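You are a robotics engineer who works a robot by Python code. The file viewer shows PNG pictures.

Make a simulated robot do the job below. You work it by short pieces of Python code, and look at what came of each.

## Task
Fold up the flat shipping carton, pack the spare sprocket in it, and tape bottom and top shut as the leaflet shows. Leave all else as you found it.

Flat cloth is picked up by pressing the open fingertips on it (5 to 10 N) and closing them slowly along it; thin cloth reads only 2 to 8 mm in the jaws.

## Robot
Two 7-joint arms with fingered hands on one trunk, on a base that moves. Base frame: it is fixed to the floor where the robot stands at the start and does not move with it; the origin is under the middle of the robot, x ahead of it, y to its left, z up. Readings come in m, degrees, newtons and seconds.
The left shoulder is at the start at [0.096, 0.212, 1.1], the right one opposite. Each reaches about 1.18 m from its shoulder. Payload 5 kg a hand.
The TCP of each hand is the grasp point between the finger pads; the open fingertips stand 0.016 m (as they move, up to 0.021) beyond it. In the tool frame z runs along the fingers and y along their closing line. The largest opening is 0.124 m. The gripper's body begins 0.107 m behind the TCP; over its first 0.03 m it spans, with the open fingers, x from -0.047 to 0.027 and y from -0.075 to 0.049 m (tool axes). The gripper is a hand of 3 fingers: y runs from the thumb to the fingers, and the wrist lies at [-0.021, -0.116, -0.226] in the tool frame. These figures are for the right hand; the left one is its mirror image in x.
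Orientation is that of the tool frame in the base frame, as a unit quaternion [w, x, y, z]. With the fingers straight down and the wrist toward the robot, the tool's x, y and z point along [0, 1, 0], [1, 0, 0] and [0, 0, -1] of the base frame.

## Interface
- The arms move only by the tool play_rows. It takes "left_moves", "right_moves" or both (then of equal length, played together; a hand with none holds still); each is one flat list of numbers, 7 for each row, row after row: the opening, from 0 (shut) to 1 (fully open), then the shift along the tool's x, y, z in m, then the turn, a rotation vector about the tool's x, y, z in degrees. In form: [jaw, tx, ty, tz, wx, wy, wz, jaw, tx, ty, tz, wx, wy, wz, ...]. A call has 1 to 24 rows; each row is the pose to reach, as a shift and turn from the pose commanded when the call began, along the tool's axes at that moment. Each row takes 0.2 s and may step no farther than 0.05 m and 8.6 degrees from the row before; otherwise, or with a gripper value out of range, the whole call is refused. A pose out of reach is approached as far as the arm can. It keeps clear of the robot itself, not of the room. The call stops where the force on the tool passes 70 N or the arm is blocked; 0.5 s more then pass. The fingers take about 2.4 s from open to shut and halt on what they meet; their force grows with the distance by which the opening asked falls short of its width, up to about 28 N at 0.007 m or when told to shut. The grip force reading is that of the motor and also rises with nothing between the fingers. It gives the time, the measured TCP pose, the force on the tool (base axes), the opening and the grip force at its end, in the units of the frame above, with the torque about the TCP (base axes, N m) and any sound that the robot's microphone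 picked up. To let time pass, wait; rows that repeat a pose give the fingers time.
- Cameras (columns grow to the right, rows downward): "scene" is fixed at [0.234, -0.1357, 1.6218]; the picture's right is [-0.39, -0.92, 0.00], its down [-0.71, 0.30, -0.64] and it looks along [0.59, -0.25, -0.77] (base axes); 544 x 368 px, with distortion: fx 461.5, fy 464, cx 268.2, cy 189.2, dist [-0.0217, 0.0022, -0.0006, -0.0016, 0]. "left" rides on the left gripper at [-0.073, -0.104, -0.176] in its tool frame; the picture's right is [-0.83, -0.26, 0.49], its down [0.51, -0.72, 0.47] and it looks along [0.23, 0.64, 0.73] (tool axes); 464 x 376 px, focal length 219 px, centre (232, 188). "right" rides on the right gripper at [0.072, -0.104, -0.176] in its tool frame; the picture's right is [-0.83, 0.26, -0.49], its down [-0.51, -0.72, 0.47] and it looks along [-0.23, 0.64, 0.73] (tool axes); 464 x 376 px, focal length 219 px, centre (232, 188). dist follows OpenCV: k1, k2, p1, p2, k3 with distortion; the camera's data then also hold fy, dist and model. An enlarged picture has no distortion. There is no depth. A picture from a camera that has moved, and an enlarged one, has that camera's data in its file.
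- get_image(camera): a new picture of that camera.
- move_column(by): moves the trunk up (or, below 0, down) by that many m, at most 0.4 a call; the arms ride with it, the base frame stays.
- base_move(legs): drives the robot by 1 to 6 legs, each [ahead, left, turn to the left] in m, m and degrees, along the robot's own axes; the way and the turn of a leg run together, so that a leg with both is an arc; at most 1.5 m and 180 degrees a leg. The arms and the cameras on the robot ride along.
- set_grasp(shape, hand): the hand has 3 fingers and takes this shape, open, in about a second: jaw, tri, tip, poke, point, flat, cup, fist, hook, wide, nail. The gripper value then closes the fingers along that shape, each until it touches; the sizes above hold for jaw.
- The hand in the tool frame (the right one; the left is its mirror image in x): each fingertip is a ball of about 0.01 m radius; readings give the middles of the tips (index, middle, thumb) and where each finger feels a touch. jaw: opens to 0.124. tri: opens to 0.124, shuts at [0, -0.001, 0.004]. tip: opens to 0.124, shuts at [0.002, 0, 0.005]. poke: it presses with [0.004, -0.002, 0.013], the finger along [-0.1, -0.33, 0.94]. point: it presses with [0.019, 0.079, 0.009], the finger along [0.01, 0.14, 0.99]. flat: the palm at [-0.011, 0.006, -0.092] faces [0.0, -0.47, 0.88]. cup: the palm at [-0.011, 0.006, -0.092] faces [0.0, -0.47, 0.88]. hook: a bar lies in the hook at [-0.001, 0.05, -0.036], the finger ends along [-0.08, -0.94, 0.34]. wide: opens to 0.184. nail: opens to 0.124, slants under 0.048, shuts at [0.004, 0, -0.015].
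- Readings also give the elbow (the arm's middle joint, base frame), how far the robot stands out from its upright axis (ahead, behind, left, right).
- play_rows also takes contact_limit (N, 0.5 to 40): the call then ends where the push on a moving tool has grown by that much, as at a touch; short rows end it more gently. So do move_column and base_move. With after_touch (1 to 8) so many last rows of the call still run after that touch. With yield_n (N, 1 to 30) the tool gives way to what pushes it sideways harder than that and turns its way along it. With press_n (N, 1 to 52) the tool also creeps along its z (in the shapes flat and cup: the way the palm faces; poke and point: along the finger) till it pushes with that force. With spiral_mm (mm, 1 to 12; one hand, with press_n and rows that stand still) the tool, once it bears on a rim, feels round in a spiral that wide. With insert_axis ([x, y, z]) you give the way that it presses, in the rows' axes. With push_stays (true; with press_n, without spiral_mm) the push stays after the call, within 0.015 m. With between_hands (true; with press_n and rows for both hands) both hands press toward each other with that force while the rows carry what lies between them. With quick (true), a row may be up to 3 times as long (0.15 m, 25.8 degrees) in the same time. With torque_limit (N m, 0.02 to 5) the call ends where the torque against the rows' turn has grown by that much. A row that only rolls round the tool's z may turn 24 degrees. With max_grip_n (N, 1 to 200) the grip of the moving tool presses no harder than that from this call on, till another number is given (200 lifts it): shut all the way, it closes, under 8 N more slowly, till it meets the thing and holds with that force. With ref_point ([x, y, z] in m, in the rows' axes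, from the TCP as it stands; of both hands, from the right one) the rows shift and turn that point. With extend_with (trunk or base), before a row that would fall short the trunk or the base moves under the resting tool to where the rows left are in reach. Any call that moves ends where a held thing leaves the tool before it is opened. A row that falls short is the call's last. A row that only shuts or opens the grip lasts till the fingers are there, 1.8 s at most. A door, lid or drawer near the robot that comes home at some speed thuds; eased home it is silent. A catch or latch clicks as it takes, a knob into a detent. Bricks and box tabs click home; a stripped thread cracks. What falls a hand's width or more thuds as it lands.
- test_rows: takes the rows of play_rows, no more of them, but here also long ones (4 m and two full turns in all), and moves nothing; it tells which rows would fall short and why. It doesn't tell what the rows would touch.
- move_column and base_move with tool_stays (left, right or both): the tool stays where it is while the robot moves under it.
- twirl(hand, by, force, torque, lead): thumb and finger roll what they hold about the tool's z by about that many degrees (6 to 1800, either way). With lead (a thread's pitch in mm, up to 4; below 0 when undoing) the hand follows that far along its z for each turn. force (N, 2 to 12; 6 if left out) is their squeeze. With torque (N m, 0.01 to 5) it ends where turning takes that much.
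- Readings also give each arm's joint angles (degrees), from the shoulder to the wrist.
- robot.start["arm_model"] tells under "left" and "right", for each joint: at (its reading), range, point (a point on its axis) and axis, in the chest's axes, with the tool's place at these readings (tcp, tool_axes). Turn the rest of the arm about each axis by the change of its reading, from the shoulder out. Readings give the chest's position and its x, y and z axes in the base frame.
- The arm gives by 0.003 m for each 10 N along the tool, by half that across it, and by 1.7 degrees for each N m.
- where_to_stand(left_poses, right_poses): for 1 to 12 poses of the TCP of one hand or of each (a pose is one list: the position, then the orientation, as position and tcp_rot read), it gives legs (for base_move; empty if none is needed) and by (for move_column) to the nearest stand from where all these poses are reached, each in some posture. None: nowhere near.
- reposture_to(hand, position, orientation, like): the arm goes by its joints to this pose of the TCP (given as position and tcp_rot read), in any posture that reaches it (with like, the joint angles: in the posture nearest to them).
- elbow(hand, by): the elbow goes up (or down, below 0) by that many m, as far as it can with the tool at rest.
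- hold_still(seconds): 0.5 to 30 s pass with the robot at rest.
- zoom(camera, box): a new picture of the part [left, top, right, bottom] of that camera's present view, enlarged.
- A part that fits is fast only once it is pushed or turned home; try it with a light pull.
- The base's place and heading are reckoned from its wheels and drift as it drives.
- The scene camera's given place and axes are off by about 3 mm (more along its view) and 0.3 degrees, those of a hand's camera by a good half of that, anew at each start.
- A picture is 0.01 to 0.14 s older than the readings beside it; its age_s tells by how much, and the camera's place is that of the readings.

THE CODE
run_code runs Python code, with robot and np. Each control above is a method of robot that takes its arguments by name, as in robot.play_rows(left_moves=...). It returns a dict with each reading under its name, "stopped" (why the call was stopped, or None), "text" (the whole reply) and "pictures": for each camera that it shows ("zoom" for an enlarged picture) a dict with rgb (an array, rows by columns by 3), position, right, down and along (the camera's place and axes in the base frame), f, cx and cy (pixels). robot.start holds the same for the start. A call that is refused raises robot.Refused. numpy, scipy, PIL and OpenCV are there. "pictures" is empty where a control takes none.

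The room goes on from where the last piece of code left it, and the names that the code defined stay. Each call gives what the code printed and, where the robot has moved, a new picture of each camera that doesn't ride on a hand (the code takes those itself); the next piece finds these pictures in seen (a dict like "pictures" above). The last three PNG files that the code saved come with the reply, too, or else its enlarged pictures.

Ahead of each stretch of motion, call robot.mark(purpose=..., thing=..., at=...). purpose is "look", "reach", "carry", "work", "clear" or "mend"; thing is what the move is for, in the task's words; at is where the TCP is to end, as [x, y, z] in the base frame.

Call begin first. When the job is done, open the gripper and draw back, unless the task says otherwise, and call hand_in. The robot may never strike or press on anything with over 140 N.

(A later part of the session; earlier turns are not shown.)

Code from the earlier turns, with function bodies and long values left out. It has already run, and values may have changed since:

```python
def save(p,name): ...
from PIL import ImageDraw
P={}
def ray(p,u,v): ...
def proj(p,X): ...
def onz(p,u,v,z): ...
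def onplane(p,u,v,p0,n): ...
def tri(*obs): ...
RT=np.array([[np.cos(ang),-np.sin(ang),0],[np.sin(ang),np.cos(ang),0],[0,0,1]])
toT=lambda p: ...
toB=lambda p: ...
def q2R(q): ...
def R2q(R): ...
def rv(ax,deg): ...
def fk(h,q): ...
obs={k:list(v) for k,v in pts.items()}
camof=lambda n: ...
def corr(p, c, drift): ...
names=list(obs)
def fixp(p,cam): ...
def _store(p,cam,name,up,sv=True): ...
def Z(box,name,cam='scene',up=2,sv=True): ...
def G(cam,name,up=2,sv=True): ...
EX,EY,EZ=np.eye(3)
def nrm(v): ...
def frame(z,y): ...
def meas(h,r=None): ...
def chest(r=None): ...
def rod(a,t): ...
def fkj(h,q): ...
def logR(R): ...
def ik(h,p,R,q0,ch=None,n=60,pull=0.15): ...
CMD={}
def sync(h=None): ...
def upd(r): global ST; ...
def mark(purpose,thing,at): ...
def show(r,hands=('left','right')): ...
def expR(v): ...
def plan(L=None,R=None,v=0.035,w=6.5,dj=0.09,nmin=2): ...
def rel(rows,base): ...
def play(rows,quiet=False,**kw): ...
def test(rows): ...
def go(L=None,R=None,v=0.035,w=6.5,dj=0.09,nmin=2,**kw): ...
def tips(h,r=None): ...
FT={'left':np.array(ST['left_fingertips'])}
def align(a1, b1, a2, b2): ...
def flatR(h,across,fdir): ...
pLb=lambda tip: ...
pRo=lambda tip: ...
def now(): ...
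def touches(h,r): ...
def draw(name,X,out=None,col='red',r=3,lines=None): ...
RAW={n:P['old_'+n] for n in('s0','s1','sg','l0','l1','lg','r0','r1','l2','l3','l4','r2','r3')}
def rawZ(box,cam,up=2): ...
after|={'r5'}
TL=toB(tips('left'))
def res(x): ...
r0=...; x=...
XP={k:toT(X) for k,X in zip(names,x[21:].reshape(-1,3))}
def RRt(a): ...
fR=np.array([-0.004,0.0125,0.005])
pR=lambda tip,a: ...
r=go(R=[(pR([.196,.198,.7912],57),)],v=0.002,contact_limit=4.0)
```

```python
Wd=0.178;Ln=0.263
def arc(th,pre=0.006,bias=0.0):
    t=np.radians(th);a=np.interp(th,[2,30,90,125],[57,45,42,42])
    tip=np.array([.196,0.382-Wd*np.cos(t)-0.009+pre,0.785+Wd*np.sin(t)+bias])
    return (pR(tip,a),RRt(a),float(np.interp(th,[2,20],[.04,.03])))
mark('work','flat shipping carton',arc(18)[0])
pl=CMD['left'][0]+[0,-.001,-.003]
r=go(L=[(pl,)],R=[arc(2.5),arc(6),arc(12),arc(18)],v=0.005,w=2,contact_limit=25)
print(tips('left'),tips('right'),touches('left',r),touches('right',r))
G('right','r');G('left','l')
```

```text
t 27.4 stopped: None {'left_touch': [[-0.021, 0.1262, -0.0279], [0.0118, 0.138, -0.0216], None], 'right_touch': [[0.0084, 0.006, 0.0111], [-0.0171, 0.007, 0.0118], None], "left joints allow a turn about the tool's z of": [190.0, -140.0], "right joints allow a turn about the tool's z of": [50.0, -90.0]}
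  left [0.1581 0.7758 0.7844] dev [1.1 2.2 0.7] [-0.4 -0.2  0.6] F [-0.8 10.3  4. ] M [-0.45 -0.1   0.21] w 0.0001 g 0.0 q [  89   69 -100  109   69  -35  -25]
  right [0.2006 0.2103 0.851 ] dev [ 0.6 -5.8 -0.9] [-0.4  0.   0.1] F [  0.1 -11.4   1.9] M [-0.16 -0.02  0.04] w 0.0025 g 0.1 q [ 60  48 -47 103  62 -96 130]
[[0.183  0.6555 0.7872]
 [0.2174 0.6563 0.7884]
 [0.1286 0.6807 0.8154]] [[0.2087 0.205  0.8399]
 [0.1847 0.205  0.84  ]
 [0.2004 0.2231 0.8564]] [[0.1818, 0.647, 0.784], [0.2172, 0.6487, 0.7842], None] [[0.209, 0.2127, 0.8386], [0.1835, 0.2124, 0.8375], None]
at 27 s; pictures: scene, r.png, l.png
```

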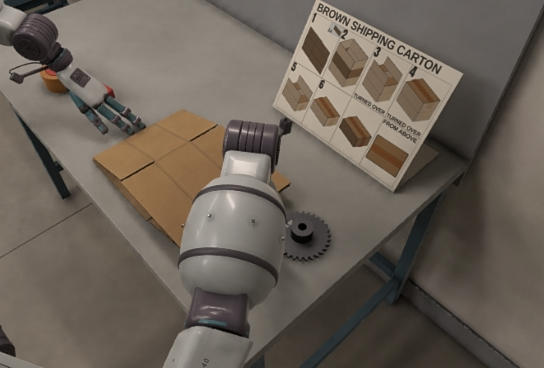

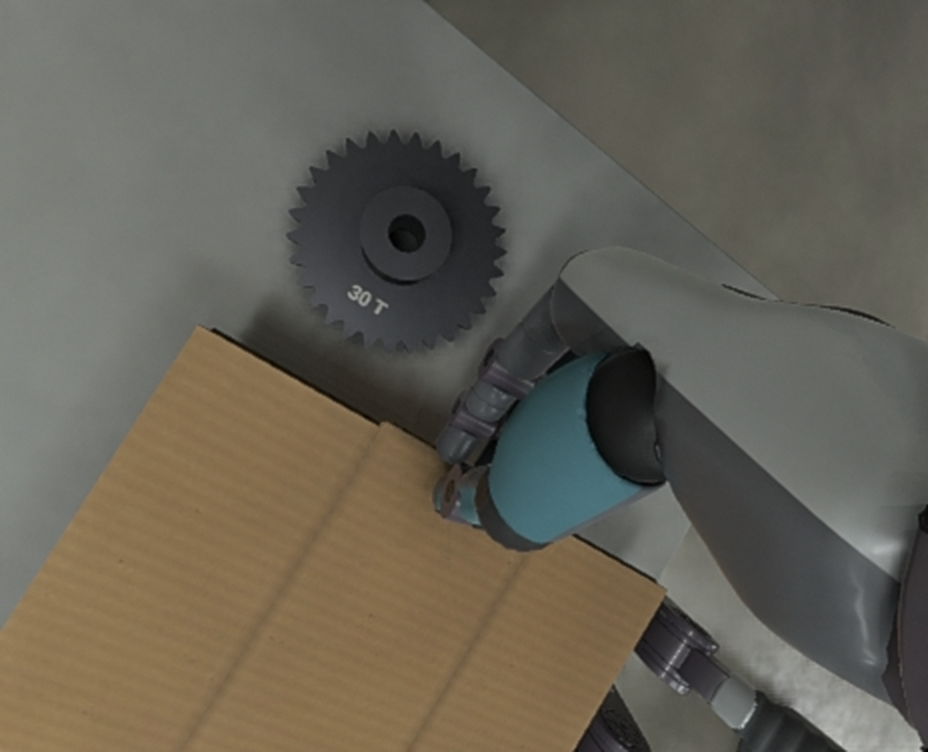

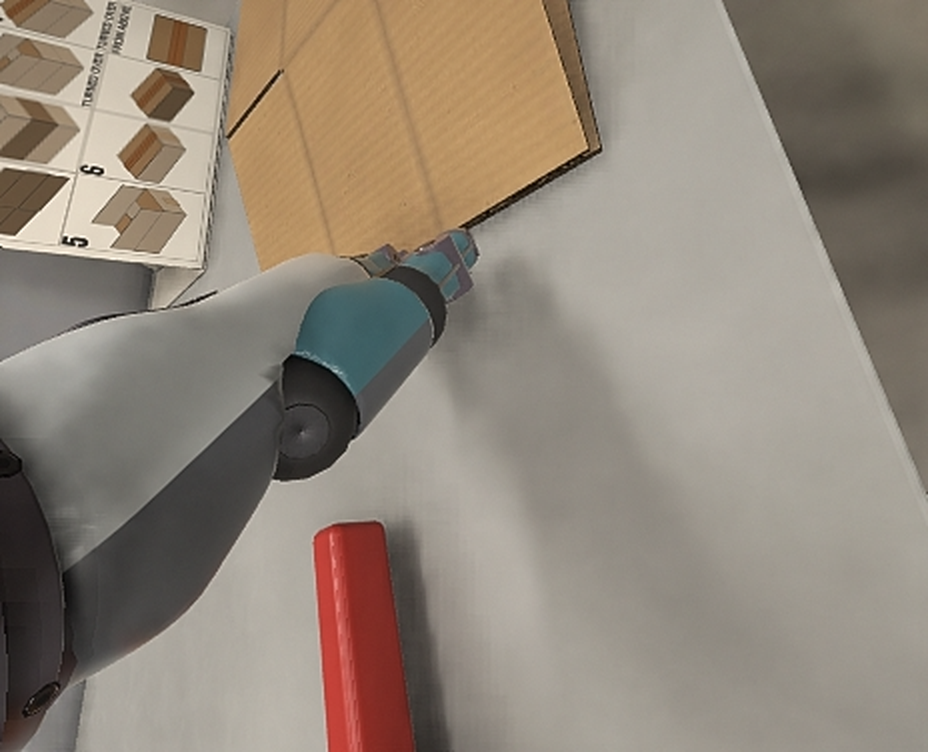

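```python
mark('work','flat shipping carton',arc(70)[0])
r=go(R=[arc(30,.005),arc(42,.003,-.001),arc(56,.002,-.002),arc(70,.001,-.003)],v=0.014,w=3)
show(r);print(tips('left'),tips('right'),touches('left',r),touches('right',r))
G('right','r');G('left','l')
```

```text
t 30.5 stopped: None {'left_touch': [[-0.023, 0.1332, -0.033], [0.0088, 0.1452, -0.0286], None], 'right_touch': [[0.0099, 0.0046, 0.0091], [-0.019, 0.0071, 0.012], [-0.0005, -0.0074, 0.0087]], "right joints allow a turn about the tool's z of": [40.0, -100.0]}
  right [0.2008 0.3164 0.9606] dev [ 0.8 -1.6 -1.2] [ 0.1 -0.1  0.1] F [-0.1 -2.3  2.8] M [0.   0.03 0.03] w 0.0078 g 4.5 q [  67   41  -44  108   69 -103  140]
t 30.5 stopped: None {'left_touch': [[-0.023, 0.1332, -0.033], [0.0088, 0.1452, -0.0286], None], 'right_touch': [[0.0099, 0.0046, 0.0091], [-0.019, 0.0071, 0.012], [-0.0005, -0.0074, 0.0087]], "right joints allow a turn about the tool's z of": [40.0, -100.0]}
  left [0.1569 0.7723 0.7834] dev [-0.1 -1.3 -0.3] [ 0.1 -0.1  0.2] F [-1.   2.3  0. ] M [-0.12 -0.04  0.05] w 0.0001 g 0.0 q [  89   68 -100  110   68  -36  -25]
  right [0.2008 0.3164 0.9606] dev [ 0.8 -1.6 -1.2] [ 0.1 -0.1  0.1] F [-0.1 -2.3  2.8] M [0.   0.03 0.03] w 0.0078 g 4.5 q [  67   41  -44  108   69 -103  140]
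[[0.1827 0.6473 0.7903]
 [0.2151 0.6472 0.7934]
 [0.1268 0.6771 0.8135]] [[0.2106 0.3114 0.9495]
 [0.1851 0.3122 0.948 ]
 [0.2005 0.3285 0.9686]] [[0.1796, 0.6351, 0.7849], [0.2138, 0.6355, 0.7866], None] [[0.2107, 0.3199, 0.9511], [0.1818, 0.3203, 0.9472], [0.2003, 0.3278, 0.9601]]
at 31 s; pictures: scene, r.png, l.png
```

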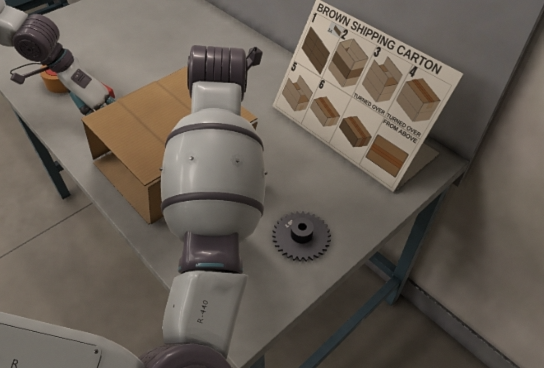

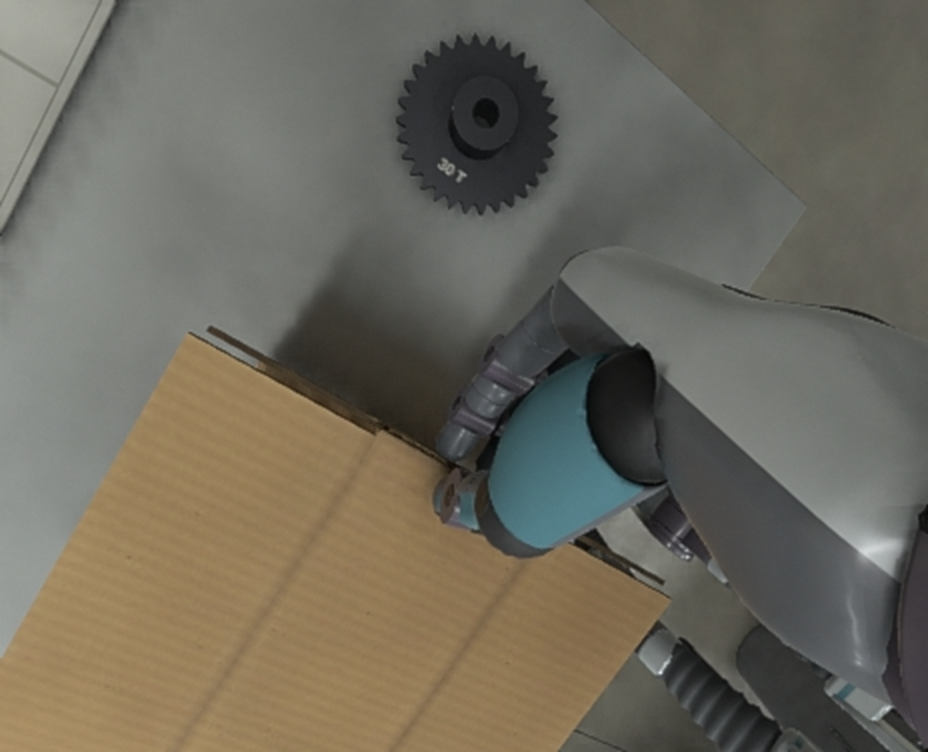

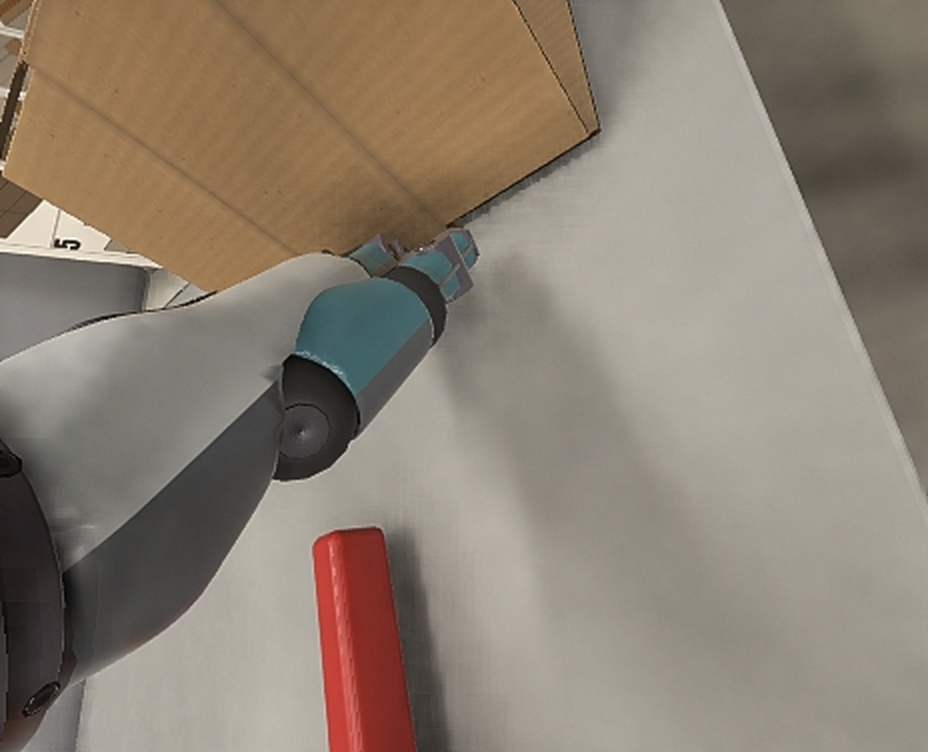

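```python
def arc2(th):
    t=np.radians(th);return (pR([.196,0.372-Wd*np.cos(t)-0.008,0.7835+Wd*np.sin(t)],42),RRt(42),0.03)
mark('work','flat shipping carton',arc2(108)[0])
r=go(R=[arc2(85),arc2(97),arc2(108)],v=0.014,w=3)
show(r);print(tips('left'),tips('right'),touches('left',r),touches('right',r))
G('scene','s');G('left','l')
```

```text
t 33.2 stopped: stopped in row 10 (right hand): the held thing left the tool; the commanded pose is now the measured one {'left_touch': [[-0.0215, 0.1225, -0.0304], [0.0129, 0.1325, -0.0149], None], 'right_touch': [None, [-0.0107, 0.0103, 0.0166], None], "right joints allow a turn about the tool's z of": [30.0, -120.0], 'stopped in row 10 (right hand)': 'the held thing left the tool; the commanded pose is now the measured one'}
  right [0.2005 0.4212 0.9658] dev [0. 0. 0.] [0. 0. 0.] F [ 0.6 -1.3  0.3] M [-0.01  0.    0.02] w 0.0043 g 0.0 q [  72   33  -51  108   68 -103  149]
t 33.2 stopped: stopped in row 10 (right hand): the held thing left the tool; the commanded pose is now the measured one {'left_touch': [[-0.0215, 0.1225, -0.0304], [0.0129, 0.1325, -0.0149], None], 'right_touch': [None, [-0.0107, 0.0103, 0.0166], None], "right joints allow a turn about the tool's z of": [30.0, -120.0], 'stopped in row 10 (right hand)': 'the held thing left the tool; the commanded pose is now the measured one'}
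  left [0.1575 0.7729 0.7842] dev [ 0.5 -0.7  0.5] [-0.6 -0.3  0.3] F [0.1 0.2 0.6] M [-0.13 -0.05  0.05] w 0.1191 g 0.0 q [  89   69 -100  110   69  -35  -25]
  right [0.2005 0.4212 0.9658] dev [0. 0. 0.] [0. 0. 0.] F [ 0.6 -1.3  0.3] M [-0.01  0.    0.02] w 0.0043 g 0.0 q [  72   33  -51  108   68 -103  149]
[[0.1824 0.6526 0.7889]
 [0.216  0.6522 0.7882]
 [0.1275 0.6781 0.8154]] [[0.2095 0.416  0.9533]
 [0.1847 0.4161 0.9519]
 [0.2    0.4331 0.9729]] [[0.1784, 0.6467, 0.7871], [0.2161, 0.6526, 0.7793], None] [None, [0.1898, 0.4266, 0.947], None]
at 33 s; pictures: scene, s.png, l.png
```

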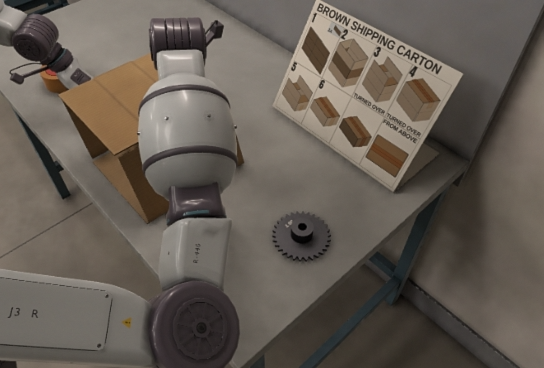

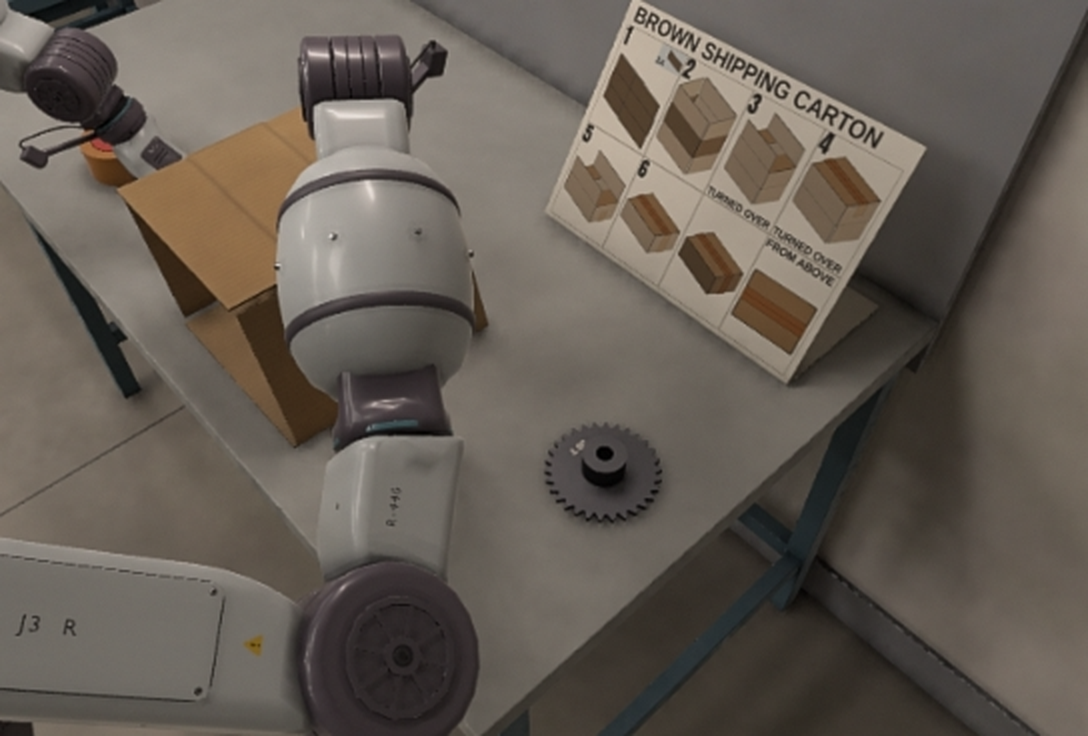

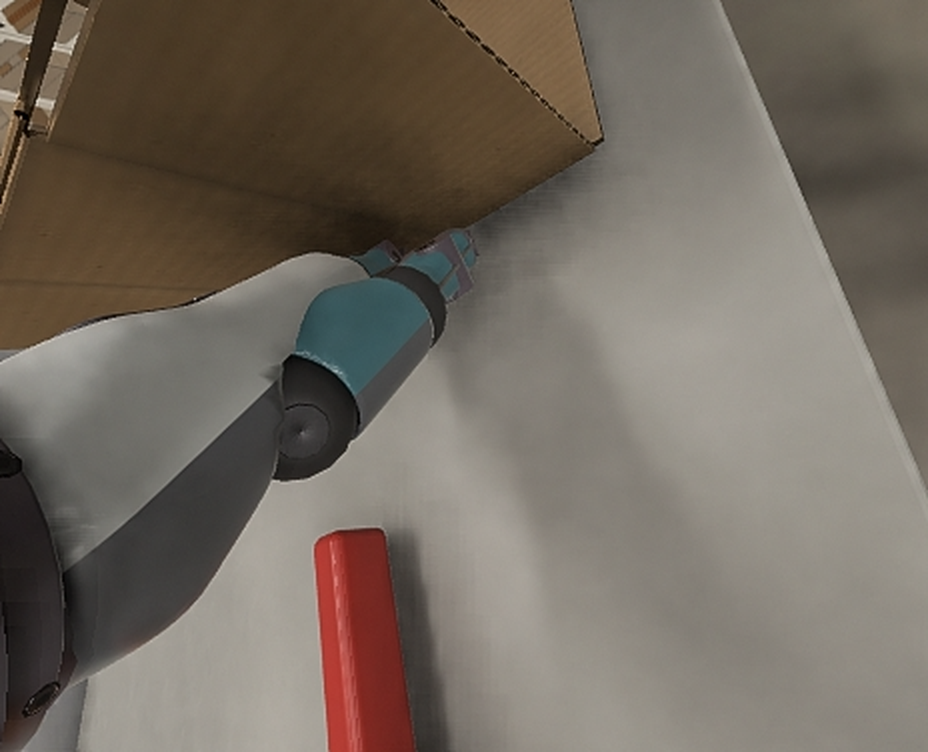

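```python
mark('clear','flat shipping carton',arc2(78)[0])
r=go(R=[arc2(95),arc2(78)],v=0.014,w=3)
show(r);print(tips('left'),tips('right'),touches('left',r),touches('right',r))
Z([40,60,220,240],'s');G('right','r');G('left','l')
```

```text
t 35.3 stopped: None {'left_touch': [None, [0.011, 0.1389, -0.0205], None], 'right_touch': [None, [-0.02, 0.0071, 0.0142], None], "right joints allow a turn about the tool's z of": [40.0, -110.0]}
  right [0.1999 0.3305 0.9696] dev [-0.1 -1.2 -0.6] [-0.2 -0.  -0. ] F [ 0.1 -1.8  0.9] M [-0.02  0.02 -0.02] w 0.004 g 0.1 q [  69   41  -46  109   71 -102  142]
t 35.3 stopped: None {'left_touch': [None, [0.011, 0.1389, -0.0205], None], 'right_touch': [None, [-0.02, 0.0071, 0.0142], None], "right joints allow a turn about the tool's z of": [40.0, -110.0]}
  left [0.1576 0.7728 0.7842] dev [ 0.6 -0.8  0.5] [-0.3 -0.2  0.2] F [-0.1  0.7  0.4] M [-0.04 -0.02  0.02] w 0.0 g 0.1 q [  89   69 -100  110   69  -35  -25]
  right [0.1999 0.3305 0.9696] dev [-0.1 -1.2 -0.6] [-0.2 -0.  -0. ] F [ 0.1 -1.8  0.9] M [-0.02  0.02 -0.02] w 0.004 g 0.1 q [  69   41  -46  109   71 -102  142]
[[0.1811 0.6511 0.7894]
 [0.2159 0.6504 0.7879]
 [0.1274 0.6778 0.815 ]] [[0.209  0.3252 0.9571]
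 [0.184  0.326  0.958 ]
 [0.1994 0.3423 0.9767]] [None, [0.2156, 0.6445, 0.7824], None] [None, [0.18, 0.3362, 0.9548], None]
at 35 s; pictures: scene, s.png, r.png, l.png
```

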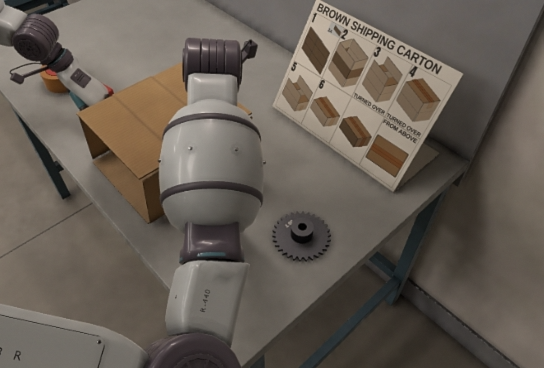

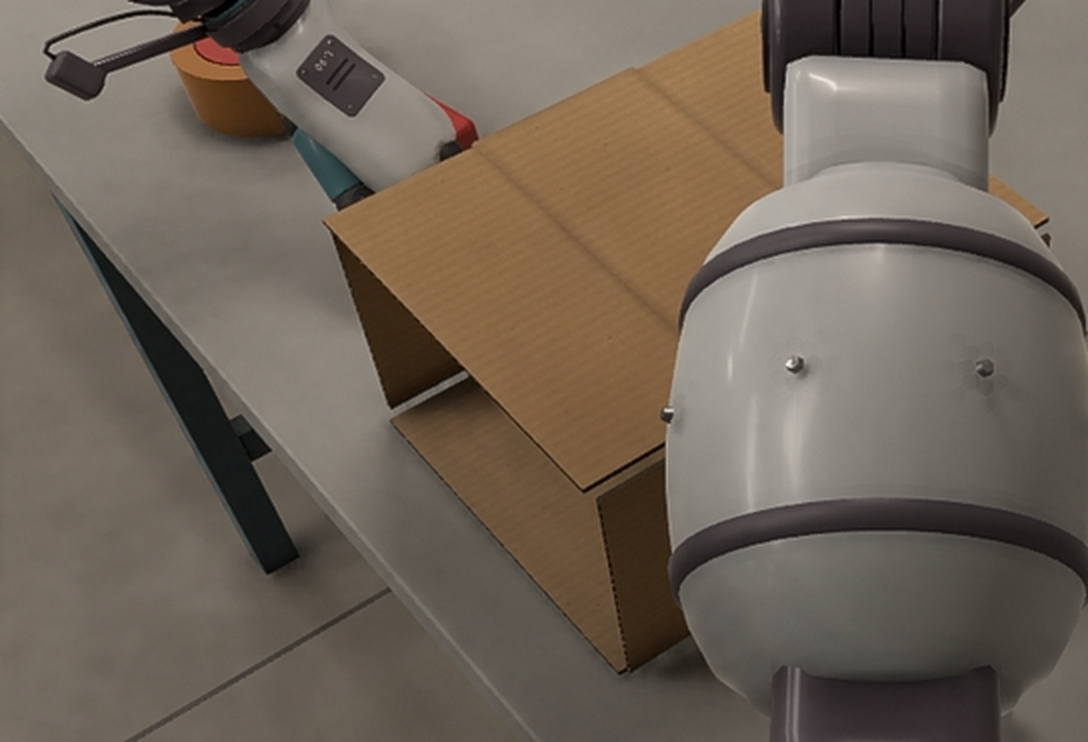

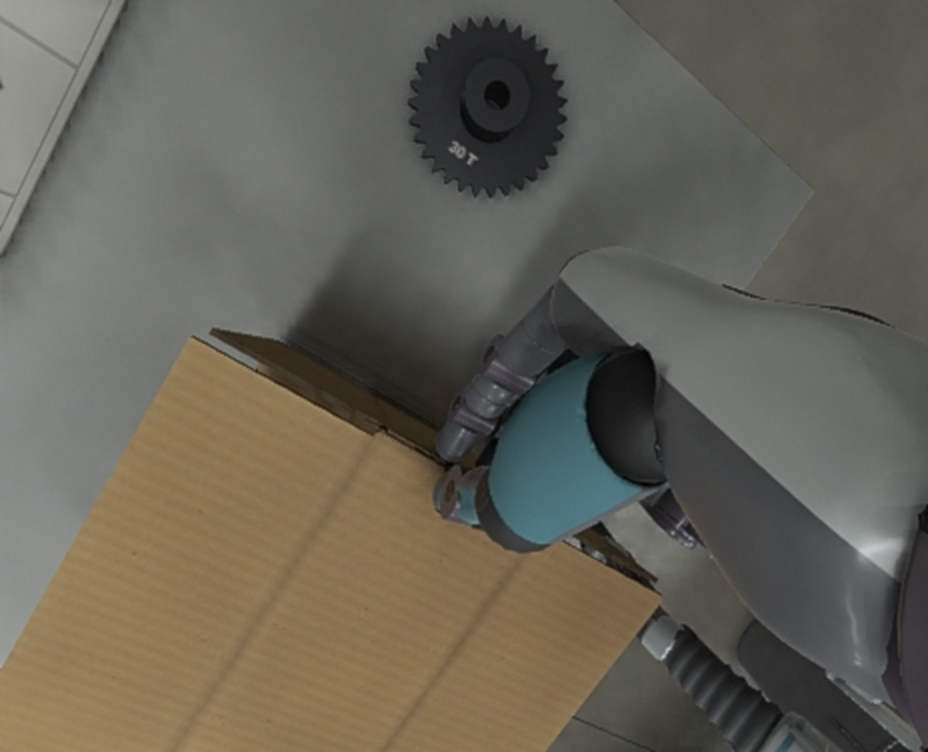

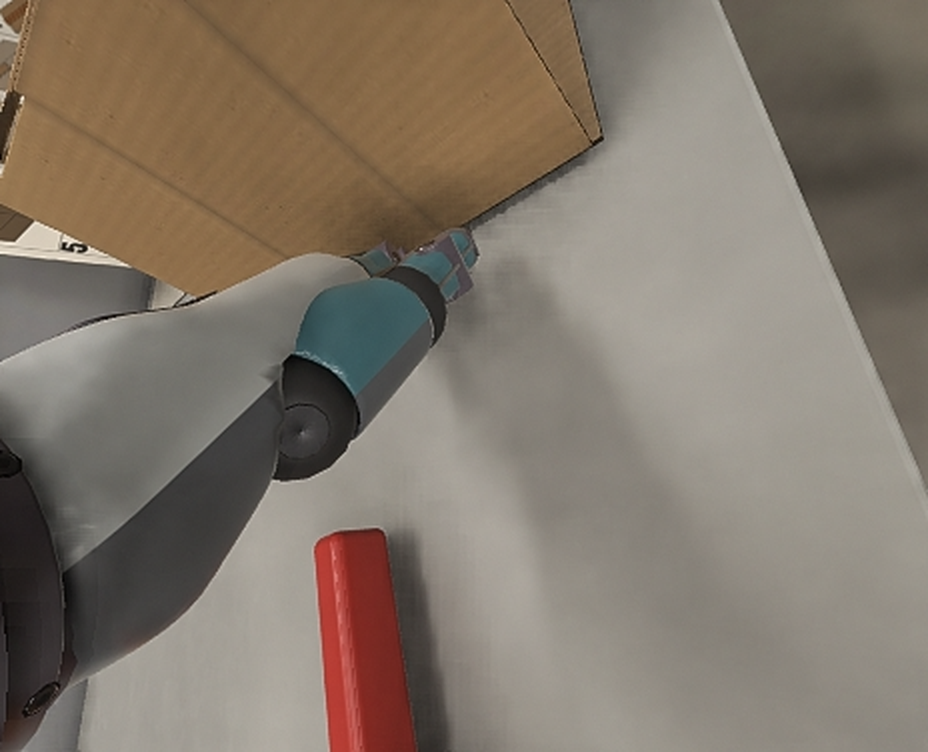

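```python
r=upd(robot.hold_still(seconds=1.5));show(r);print(r['text'])
print(onplane('s',584,490,[0.055,0,0],EX),onplane('s',323,221,[0.06,0,0],EX),onplane('s',622,674,[0.055,0,0],EX),onplane('s',390,419,[0.06,0,0],EX),onplane('s',599,498,[0.055,0,0],EX))
```

```text
t 36.8 stopped: None {'left_mean force': [0.08, 0.13, 0.72], 'left_touch': [[-0.0198, 0.1199, -0.0217], [0.0132, 0.133, -0.0164], None], 'right_mean force': [-0.59, -0.34, -0.29], 'right_touch': [None, [-0.0202, 0.0078, 0.014], None]}
  left [0.1576 0.7726 0.7843] dev [ 0.6 -1.   0.6] [-0.4 -0.3  0.2] F [-0.3  0.6  1.5] M [-0.12 -0.   -0.01] w 0.0 g 0.1 q [  89   69 -100  110   69  -35  -25]
  right [0.2    0.3307 0.9696] dev [ 0.  -1.  -0.6] [-0.2 -0.  -0. ] F [ 0.6 -0.6 -0.4] M [0. 0. 0.] w 0.0046 g 0.0 q [  69   41  -46  109   71 -102  142]
time: 36.8
left_position: [1.3025, -0.0883, 0.7843]
left_tcp_rot: [-0.025, 0.897, -0.414, 0.153]
left_wrist_force: [0.5, 0.5, 1.5]
left_mean force: [0.08, 0.13, 0.72]
left_moment: [-0.04, 0.11, -0.01]
left_width: 0.0
left_gripper_force: 0.1
left_shape: flat
left_fingertips: [[-0.0161, 0.1184, -0.0297], [0.0153, 0.1312, -0.024], [-0.0504, 0.0701, -0.0585]]
left_touch: [[-0.0198, 0.1199, -0.0217], [0.0132, 0.133, -0.0164], -]
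left_joint angles: [89.3, 68.6, -99.7, 109.6, 68.6, -34.9, -25.4]
left_elbow: [1.486, 0.3604, 1.2195]
right_position: [0.9004, -0.2765, 0.9696]
right_tcp_rot: [-0.331, 0.747, -0.527, 0.234]
right_wrist_force: [-0.4, -0.8, -0.4]
right_mean force: [-0.59, -0.34, -0.29]
right_moment: [0.0, 0.0, 0.0]
right_width: 0.0046
right_gripper_force: 0.0
right_shape: jaw
right_fingertips: [[0.009, 0.0128, 0.0045], [-0.016, 0.0116, 0.0044], [-0.0005, -0.0132, 0.004]]
right_touch: [-, [-0.0202, 0.0078, 0.014], -]
right_joint angles: [69.0, 41.0, -46.4, 108.7, 70.8, -101.9, 141.9]
right_elbow: [0.4305, -0.11, 1.0674]
trunk travel left (down, up): [-0.491, 0.073]
robot x, y, heading: [0.7951, 0.3872, -71.4]
stands out: [0.751, 0.26, 0.728, 0.601]
chest position: [0.8069, 0.3523, 1.3097]
chest axes: [[0.2968, -0.8859, -0.3565], [0.9482, 0.3176, 0.0001], [0.1132, -0.3381, 0.9343]]
[0.055  0.3483 0.96  ] [0.06   0.621  0.9479] [0.055  0.3816 0.78  ] [0.06   0.6562 0.7656] [0.055  0.3326 0.9676]
at 37 s; pictures: scene
```

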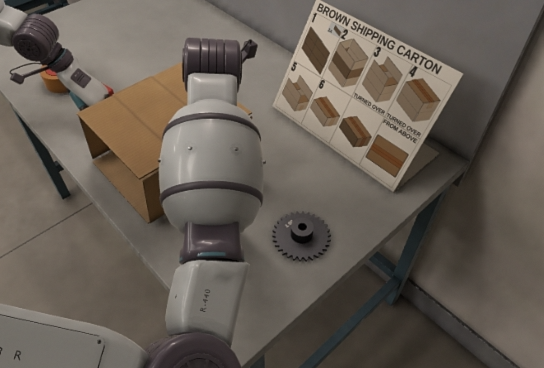

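```python
def arc3(th,s=0.177):
    t=np.radians(th);d=np.array([0,-np.cos(t),np.sin(t)]);n=np.array([0,-np.sin(t),-np.cos(t)]);a=np.interp(th,[90,140],[42,55])
    return (pR(np.array([.196,0.379,0.782])+s*d+0.011*n,a),RRt(a),0.03)
FT['left']=np.array([[-0.0164,0.1187,-0.0297],[0.015,0.1314,-0.0243],[-0.0504,0.0701,-0.0585]]);FT['right']=FT['left']*[-1,1,1];FM={h:FT[h][:2].mean(0) for h in FT}
def Lblock(y,sl,z=0.7905):
    R_=flatR('left',EX,[0,-np.cos(np.radians(sl)),-np.sin(np.radians(sl))]);return (np.array([.197,y,z])-R_@FM['left'],R_)
rows=plan(L=[Lblock(.652,36),Lblock(.654,29),Lblock(.658,26),Lblock(.664,25),Lblock(.670,25)],R=[arc3(90,.18),arc3(105),arc3(118),arc3(128),arc3(138)],v=0.016,w=3)
test(rows)
p_,R_=Lblock(.670,25);print('palm',p_+R_@[0.011,0.006,-0.092],'thumb base',p_+R_@[-0.02,-0.03,-0.1],'wrist',p_+R_@[0.021,-0.116,-0.226],'cam',p_+R_@[-0.073,-0.104,-0.176],'thumb',p_+R_@FT['left'][2])
```

```text
test 14 rows: every row is in reach
left fingertips at the last pose, as now bent (base frame): [[1.212, -0.145, 0.792], [1.224, -0.176, 0.792], [1.226, -0.082, 0.81]]
right fingertips at the last pose, as now bent (base frame): [[1.066, -0.227, 0.908], [1.058, -0.204, 0.908], [1.082, -0.212, 0.924]]
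palm [0.1534 0.7865 0.8457] thumb base [0.1104 0.8083 0.8463] wrist [0.0963 0.9073 0.9686] cam [0.0225 0.859  0.9077] thumb [0.1262 0.7029 0.8101]
at 37 s; pictures: scene
```

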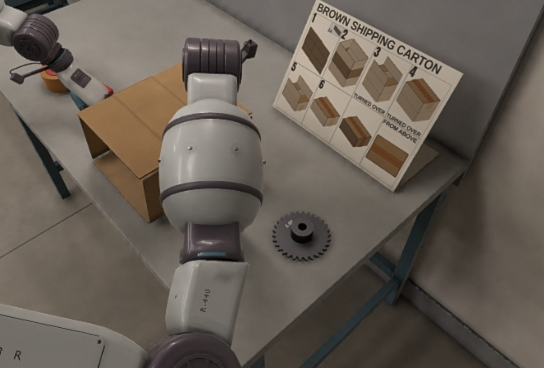

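```python
mark('work','flat shipping carton',arc3(138)[0])
r=play(rows);print(tips('left'),tips('right'),touches('left',r),touches('right',r))
Z([20,30,220,240],'s');G('left','l')
```

```text
t 40.1 stopped: None {'left_touch': [[-0.0211, 0.1222, -0.0339], [0.0131, 0.1225, -0.0468], None], 'right_touch': [[0.0144, 0.0093, 0.015], [-0.0116, 0.0059, 0.0148], None], "left joints allow a turn about the tool's z of": [180.0, -10.0], "right joints allow a turn about the tool's z of": [20.0, -360.0]}
  left [0.1542 0.7854 0.7515] dev [-1.4  0.3 -1.4] [-0.1  0.   0.7] F [-0.   6.8 -4.8] M [-0.02  0.06  0.25] w 0.0 g 0.0 q [ 79  70 -93 100 111 -24 -65]
  right [0.2023 0.5058 0.9248] dev [ 2.3 -4.7  4.9] [-0.2 -0.5 -0.4] F [  0.  -11.8  14.7] M [-0.19 -0.14 -0.1 ] w 0.0039 g 0.1 q [  78   22  -64  101   60 -108  157]
[[0.1795 0.6715 0.7888]
 [0.214  0.6736 0.7868]
 [0.1258 0.703  0.8088]] [[0.2111 0.5008 0.9158]
 [0.1858 0.499  0.9156]
 [0.2018 0.5188 0.9292]] [[0.1762, 0.6657, 0.7931], [0.2054, 0.6792, 0.8104], None] [[0.2168, 0.5067, 0.9073], [0.1908, 0.5096, 0.9092], None]
at 40 s; pictures: scene, s.png, l.png
```

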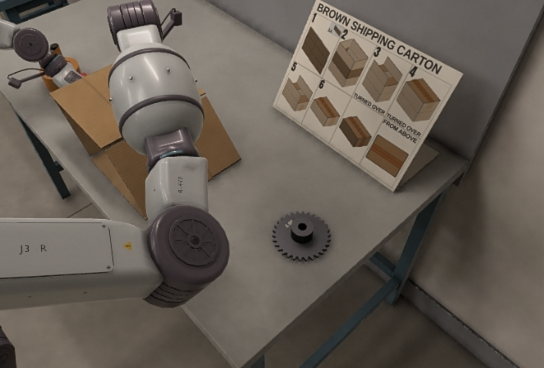

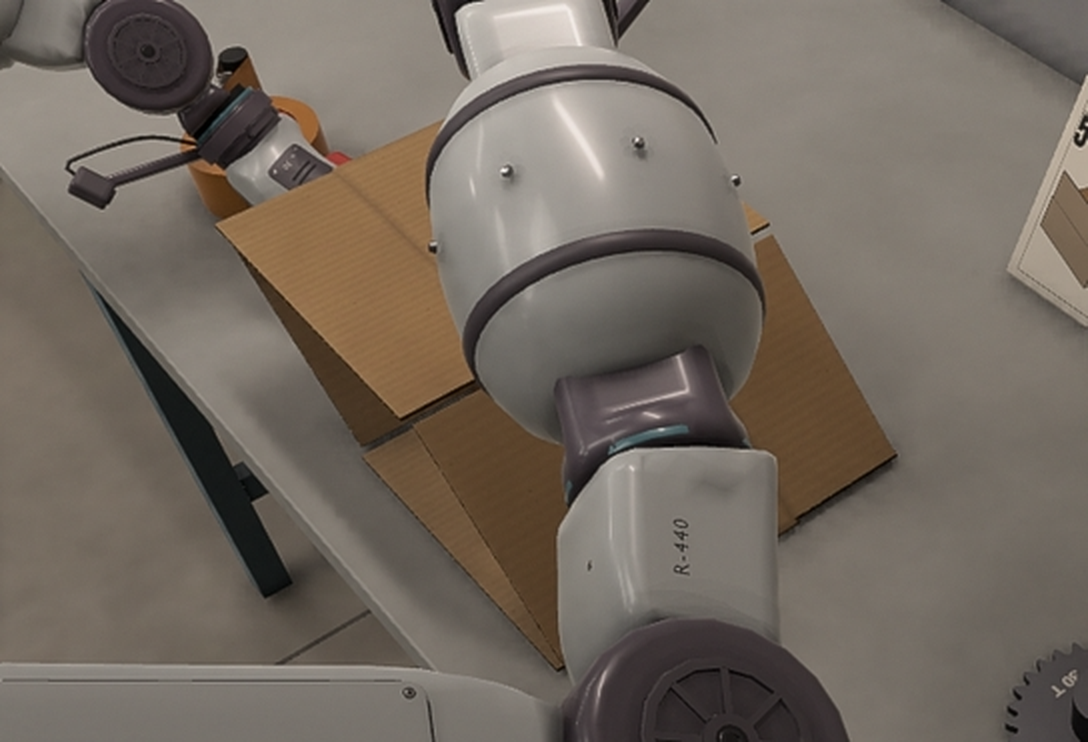

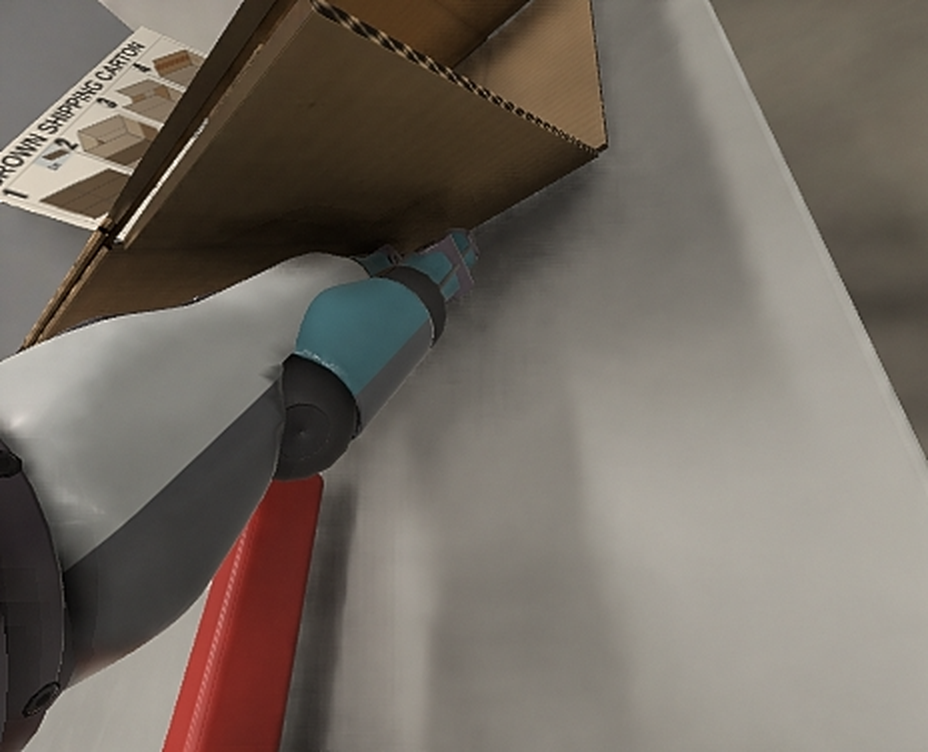

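```python
mark('clear','flat shipping carton',arc3(80)[0])
r=go(R=[arc3(120),arc3(100),arc3(80,.174)],v=0.018,w=3);show(r,['left']);print(tips('right'),touches('left',r),touches('right',r))
Z([40,60,220,240],'s');G('right','r');G('left','l')
```

```text
t 43.0 stopped: None {'right_touch': [None, None, [0.0006, -0.0065, 0.0092]], "right joints allow a turn about the tool's z of": [40.0, -100.0]}
  right [0.2    0.3411 0.9661] dev [ 0.  -1.5  2. ] [ 0.2  0.1 -0.1] F [-0.1 -0.7  3. ] M [ 0.03  0.03 -0.01] w 0.0048 g 0.0 q [ 72  42 -51 108  73 -99 143]
t 43.0 stopped: None {'right_touch': [None, None, [0.0006, -0.0065, 0.0092]], "right joints allow a turn about the tool's z of": [40.0, -100.0]}
  left [0.1562 0.7829 0.7531] dev [ 0.6 -2.2  0.2] [-0.1 -0.1  0.3] F [-0.4 -0.3  0.3] M [ 0.   -0.05  0.  ] w 0.0 g 0.1 q [ 79  70 -93 100 111 -24 -65]
[[0.2078 0.337  0.9543]
 [0.1843 0.3374 0.954 ]
 [0.1997 0.3525 0.9726]] [] [None, None, [0.2006, 0.3523, 0.9648]]
at 43 s; pictures: scene, s.png, r.png, l.png
```

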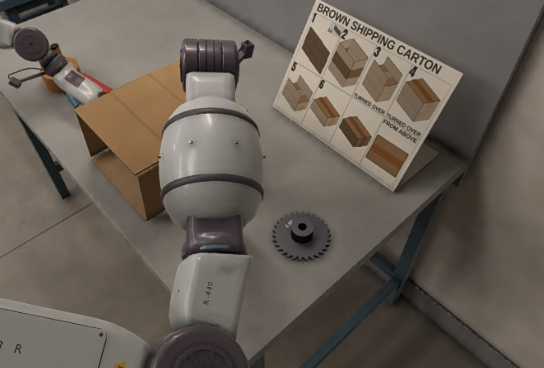

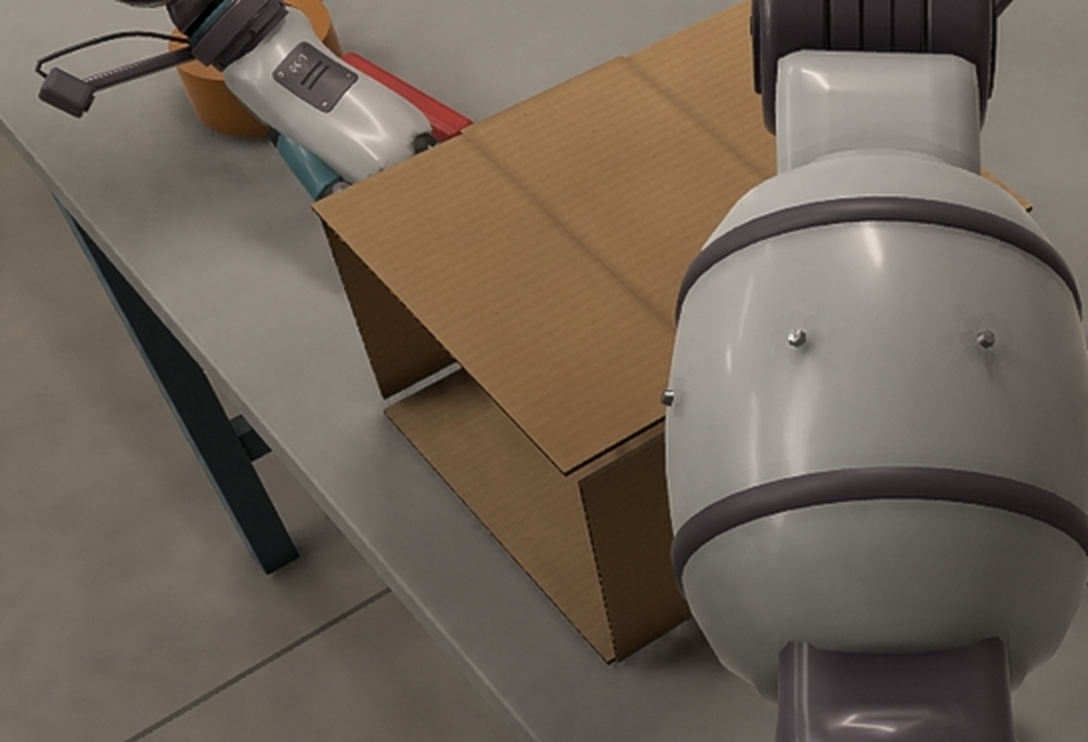

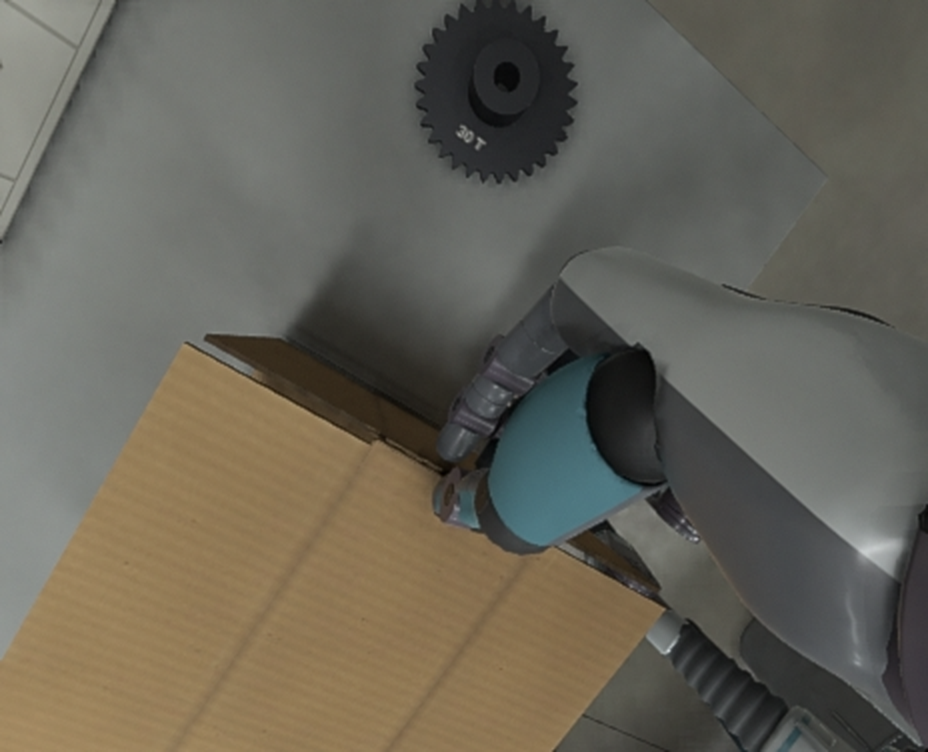

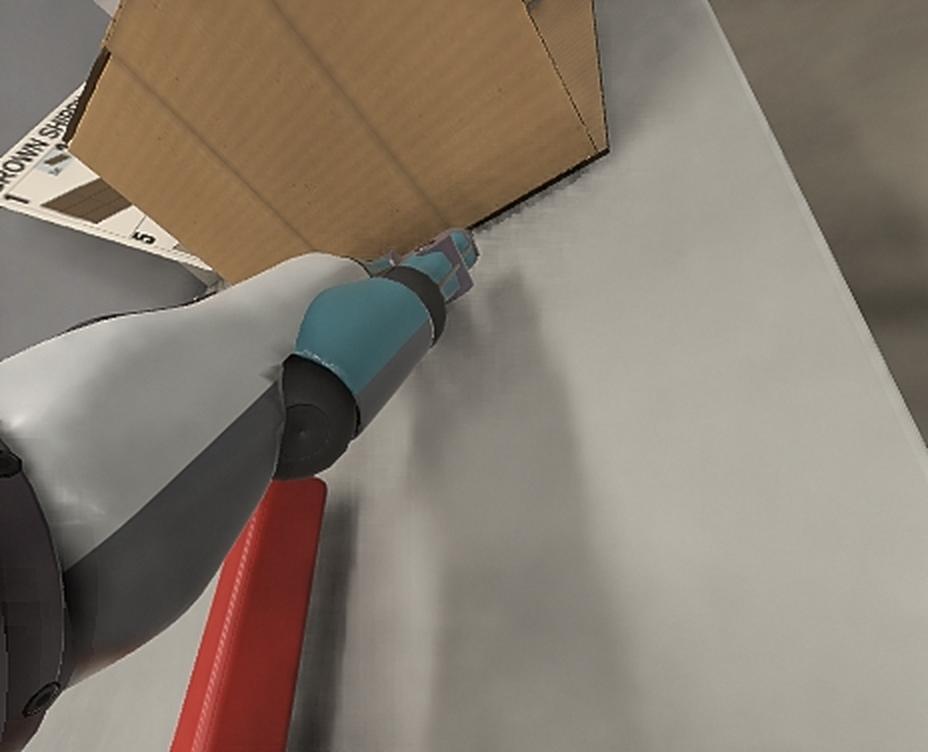

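```python
mark('clear','flat shipping carton',CMD['right'][0]+[0,-.022,.001])
r=go(R=[(CMD['right'][0]+[0,-.003,.005],),(CMD['right'][0]+[0,-.022,.001],)],v=0.008);print(tips('right'),touches('right',r))
Z([40,60,220,240],'s');G('right','r')
```

```text
t 44.4 stopped: None {"right joints allow a turn about the tool's z of": [40.0, -100.0]}
  right [0.2024 0.3198 0.963 ] dev [ 2.4 -0.8 -2.1] [ 0.1  0.1 -0.2] F [0.1 0.2 0.8] M [ 0.03  0.01 -0.05] w 0.0031 g 0.0 q [ 71  44 -50 108  73 -98 142]
[[0.2102 0.3157 0.9512]
 [0.1867 0.3162 0.9509]
 [0.2029 0.3321 0.9701]] []
at 44 s; pictures: scene, s.png, r.png
```

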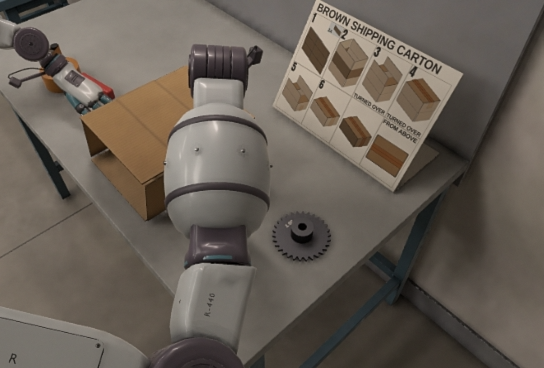

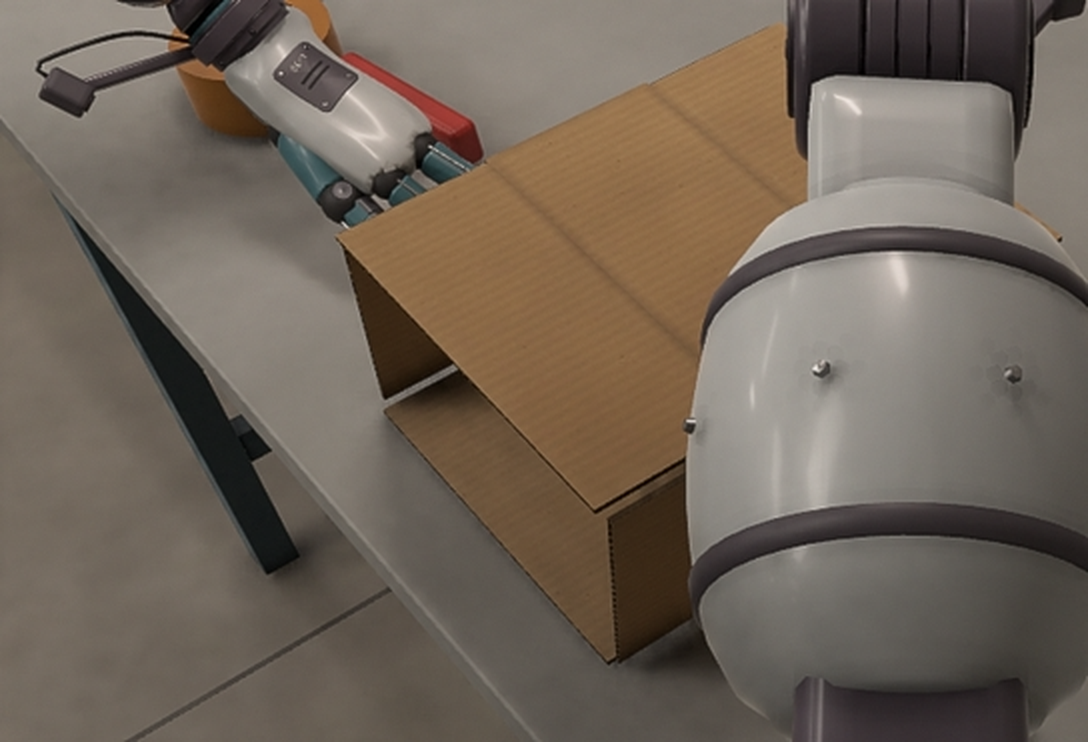

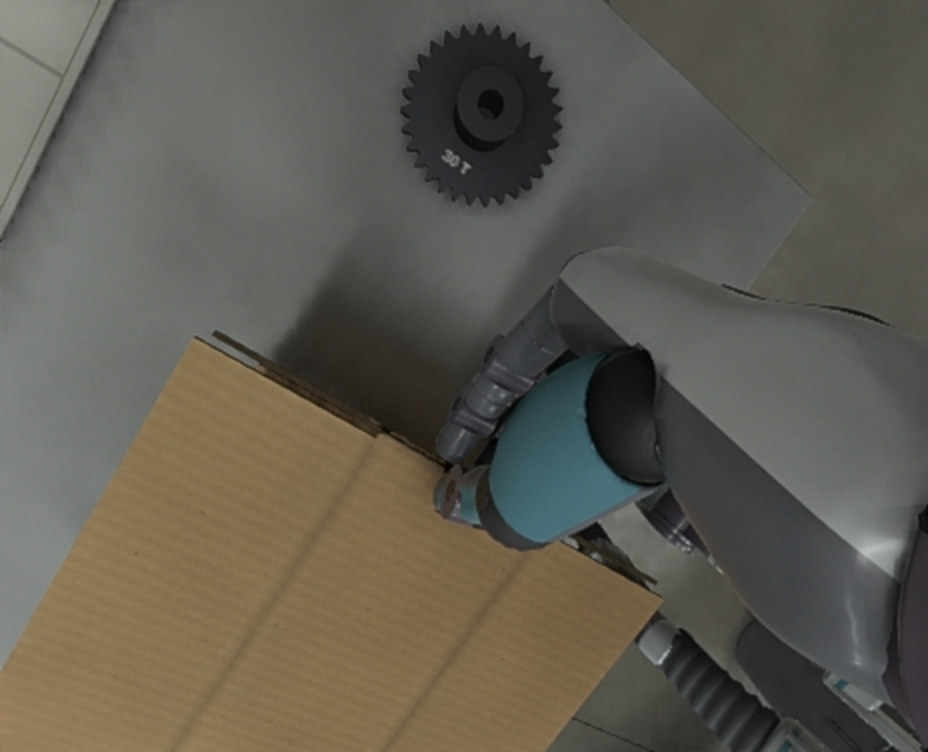

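```python
r=upd(robot.hold_still(seconds=2.0));show(r);print(np.array(r['right_mean force'])@RT,np.array(r['left_mean force'])@RT)
Z([40,60,220,240],'s')
for uv in[(596,511),(609,519),(610,663),(620,660),(336,235),(384,411)]: print(onplane('s',*uv,[0.056,0,0],EX))
print(onz('s',610,663,.782),onz('s',384,411,.782))
```

```text
t 46.4 stopped: None {'left_mean force': [0.05, 0.01, 0.17], 'right_mean force': [-0.29, 0.18, -0.08]}
  left [0.1564 0.7828 0.7532] dev [ 0.8 -2.3  0.3] [-0.1 -0.1  0.3] F [ 0.2 -0.2  0.2] M [ 0.01 -0.01  0.02] w 0.0 g 0.1 q [ 79  70 -93 100 111 -24 -65]
  right [0.2024 0.3198 0.9629] dev [ 2.4 -0.8 -2.2] [-0.1  0.1 -0.3] F [-0.4 -0.3  0.8] M [-0.03  0.01  0.01] w 0.0031 g 0.0 q [ 71  44 -50 108  73 -98 142]
[-0.2669 -0.2128 -0.08  ] [0.0074 0.0505 0.17  ]
[0.056  0.3444 0.9475]
[0.056  0.3312 0.9531]
[0.056  0.3978 0.773 ]
[0.056  0.3803 0.7933]
[0.056  0.5911 0.9595]
[0.056  0.6454 0.7839]
[0.0537 0.3909 0.782 ] [0.0565 0.6474 0.782 ]
at 46 s; pictures: scene, s.png
```

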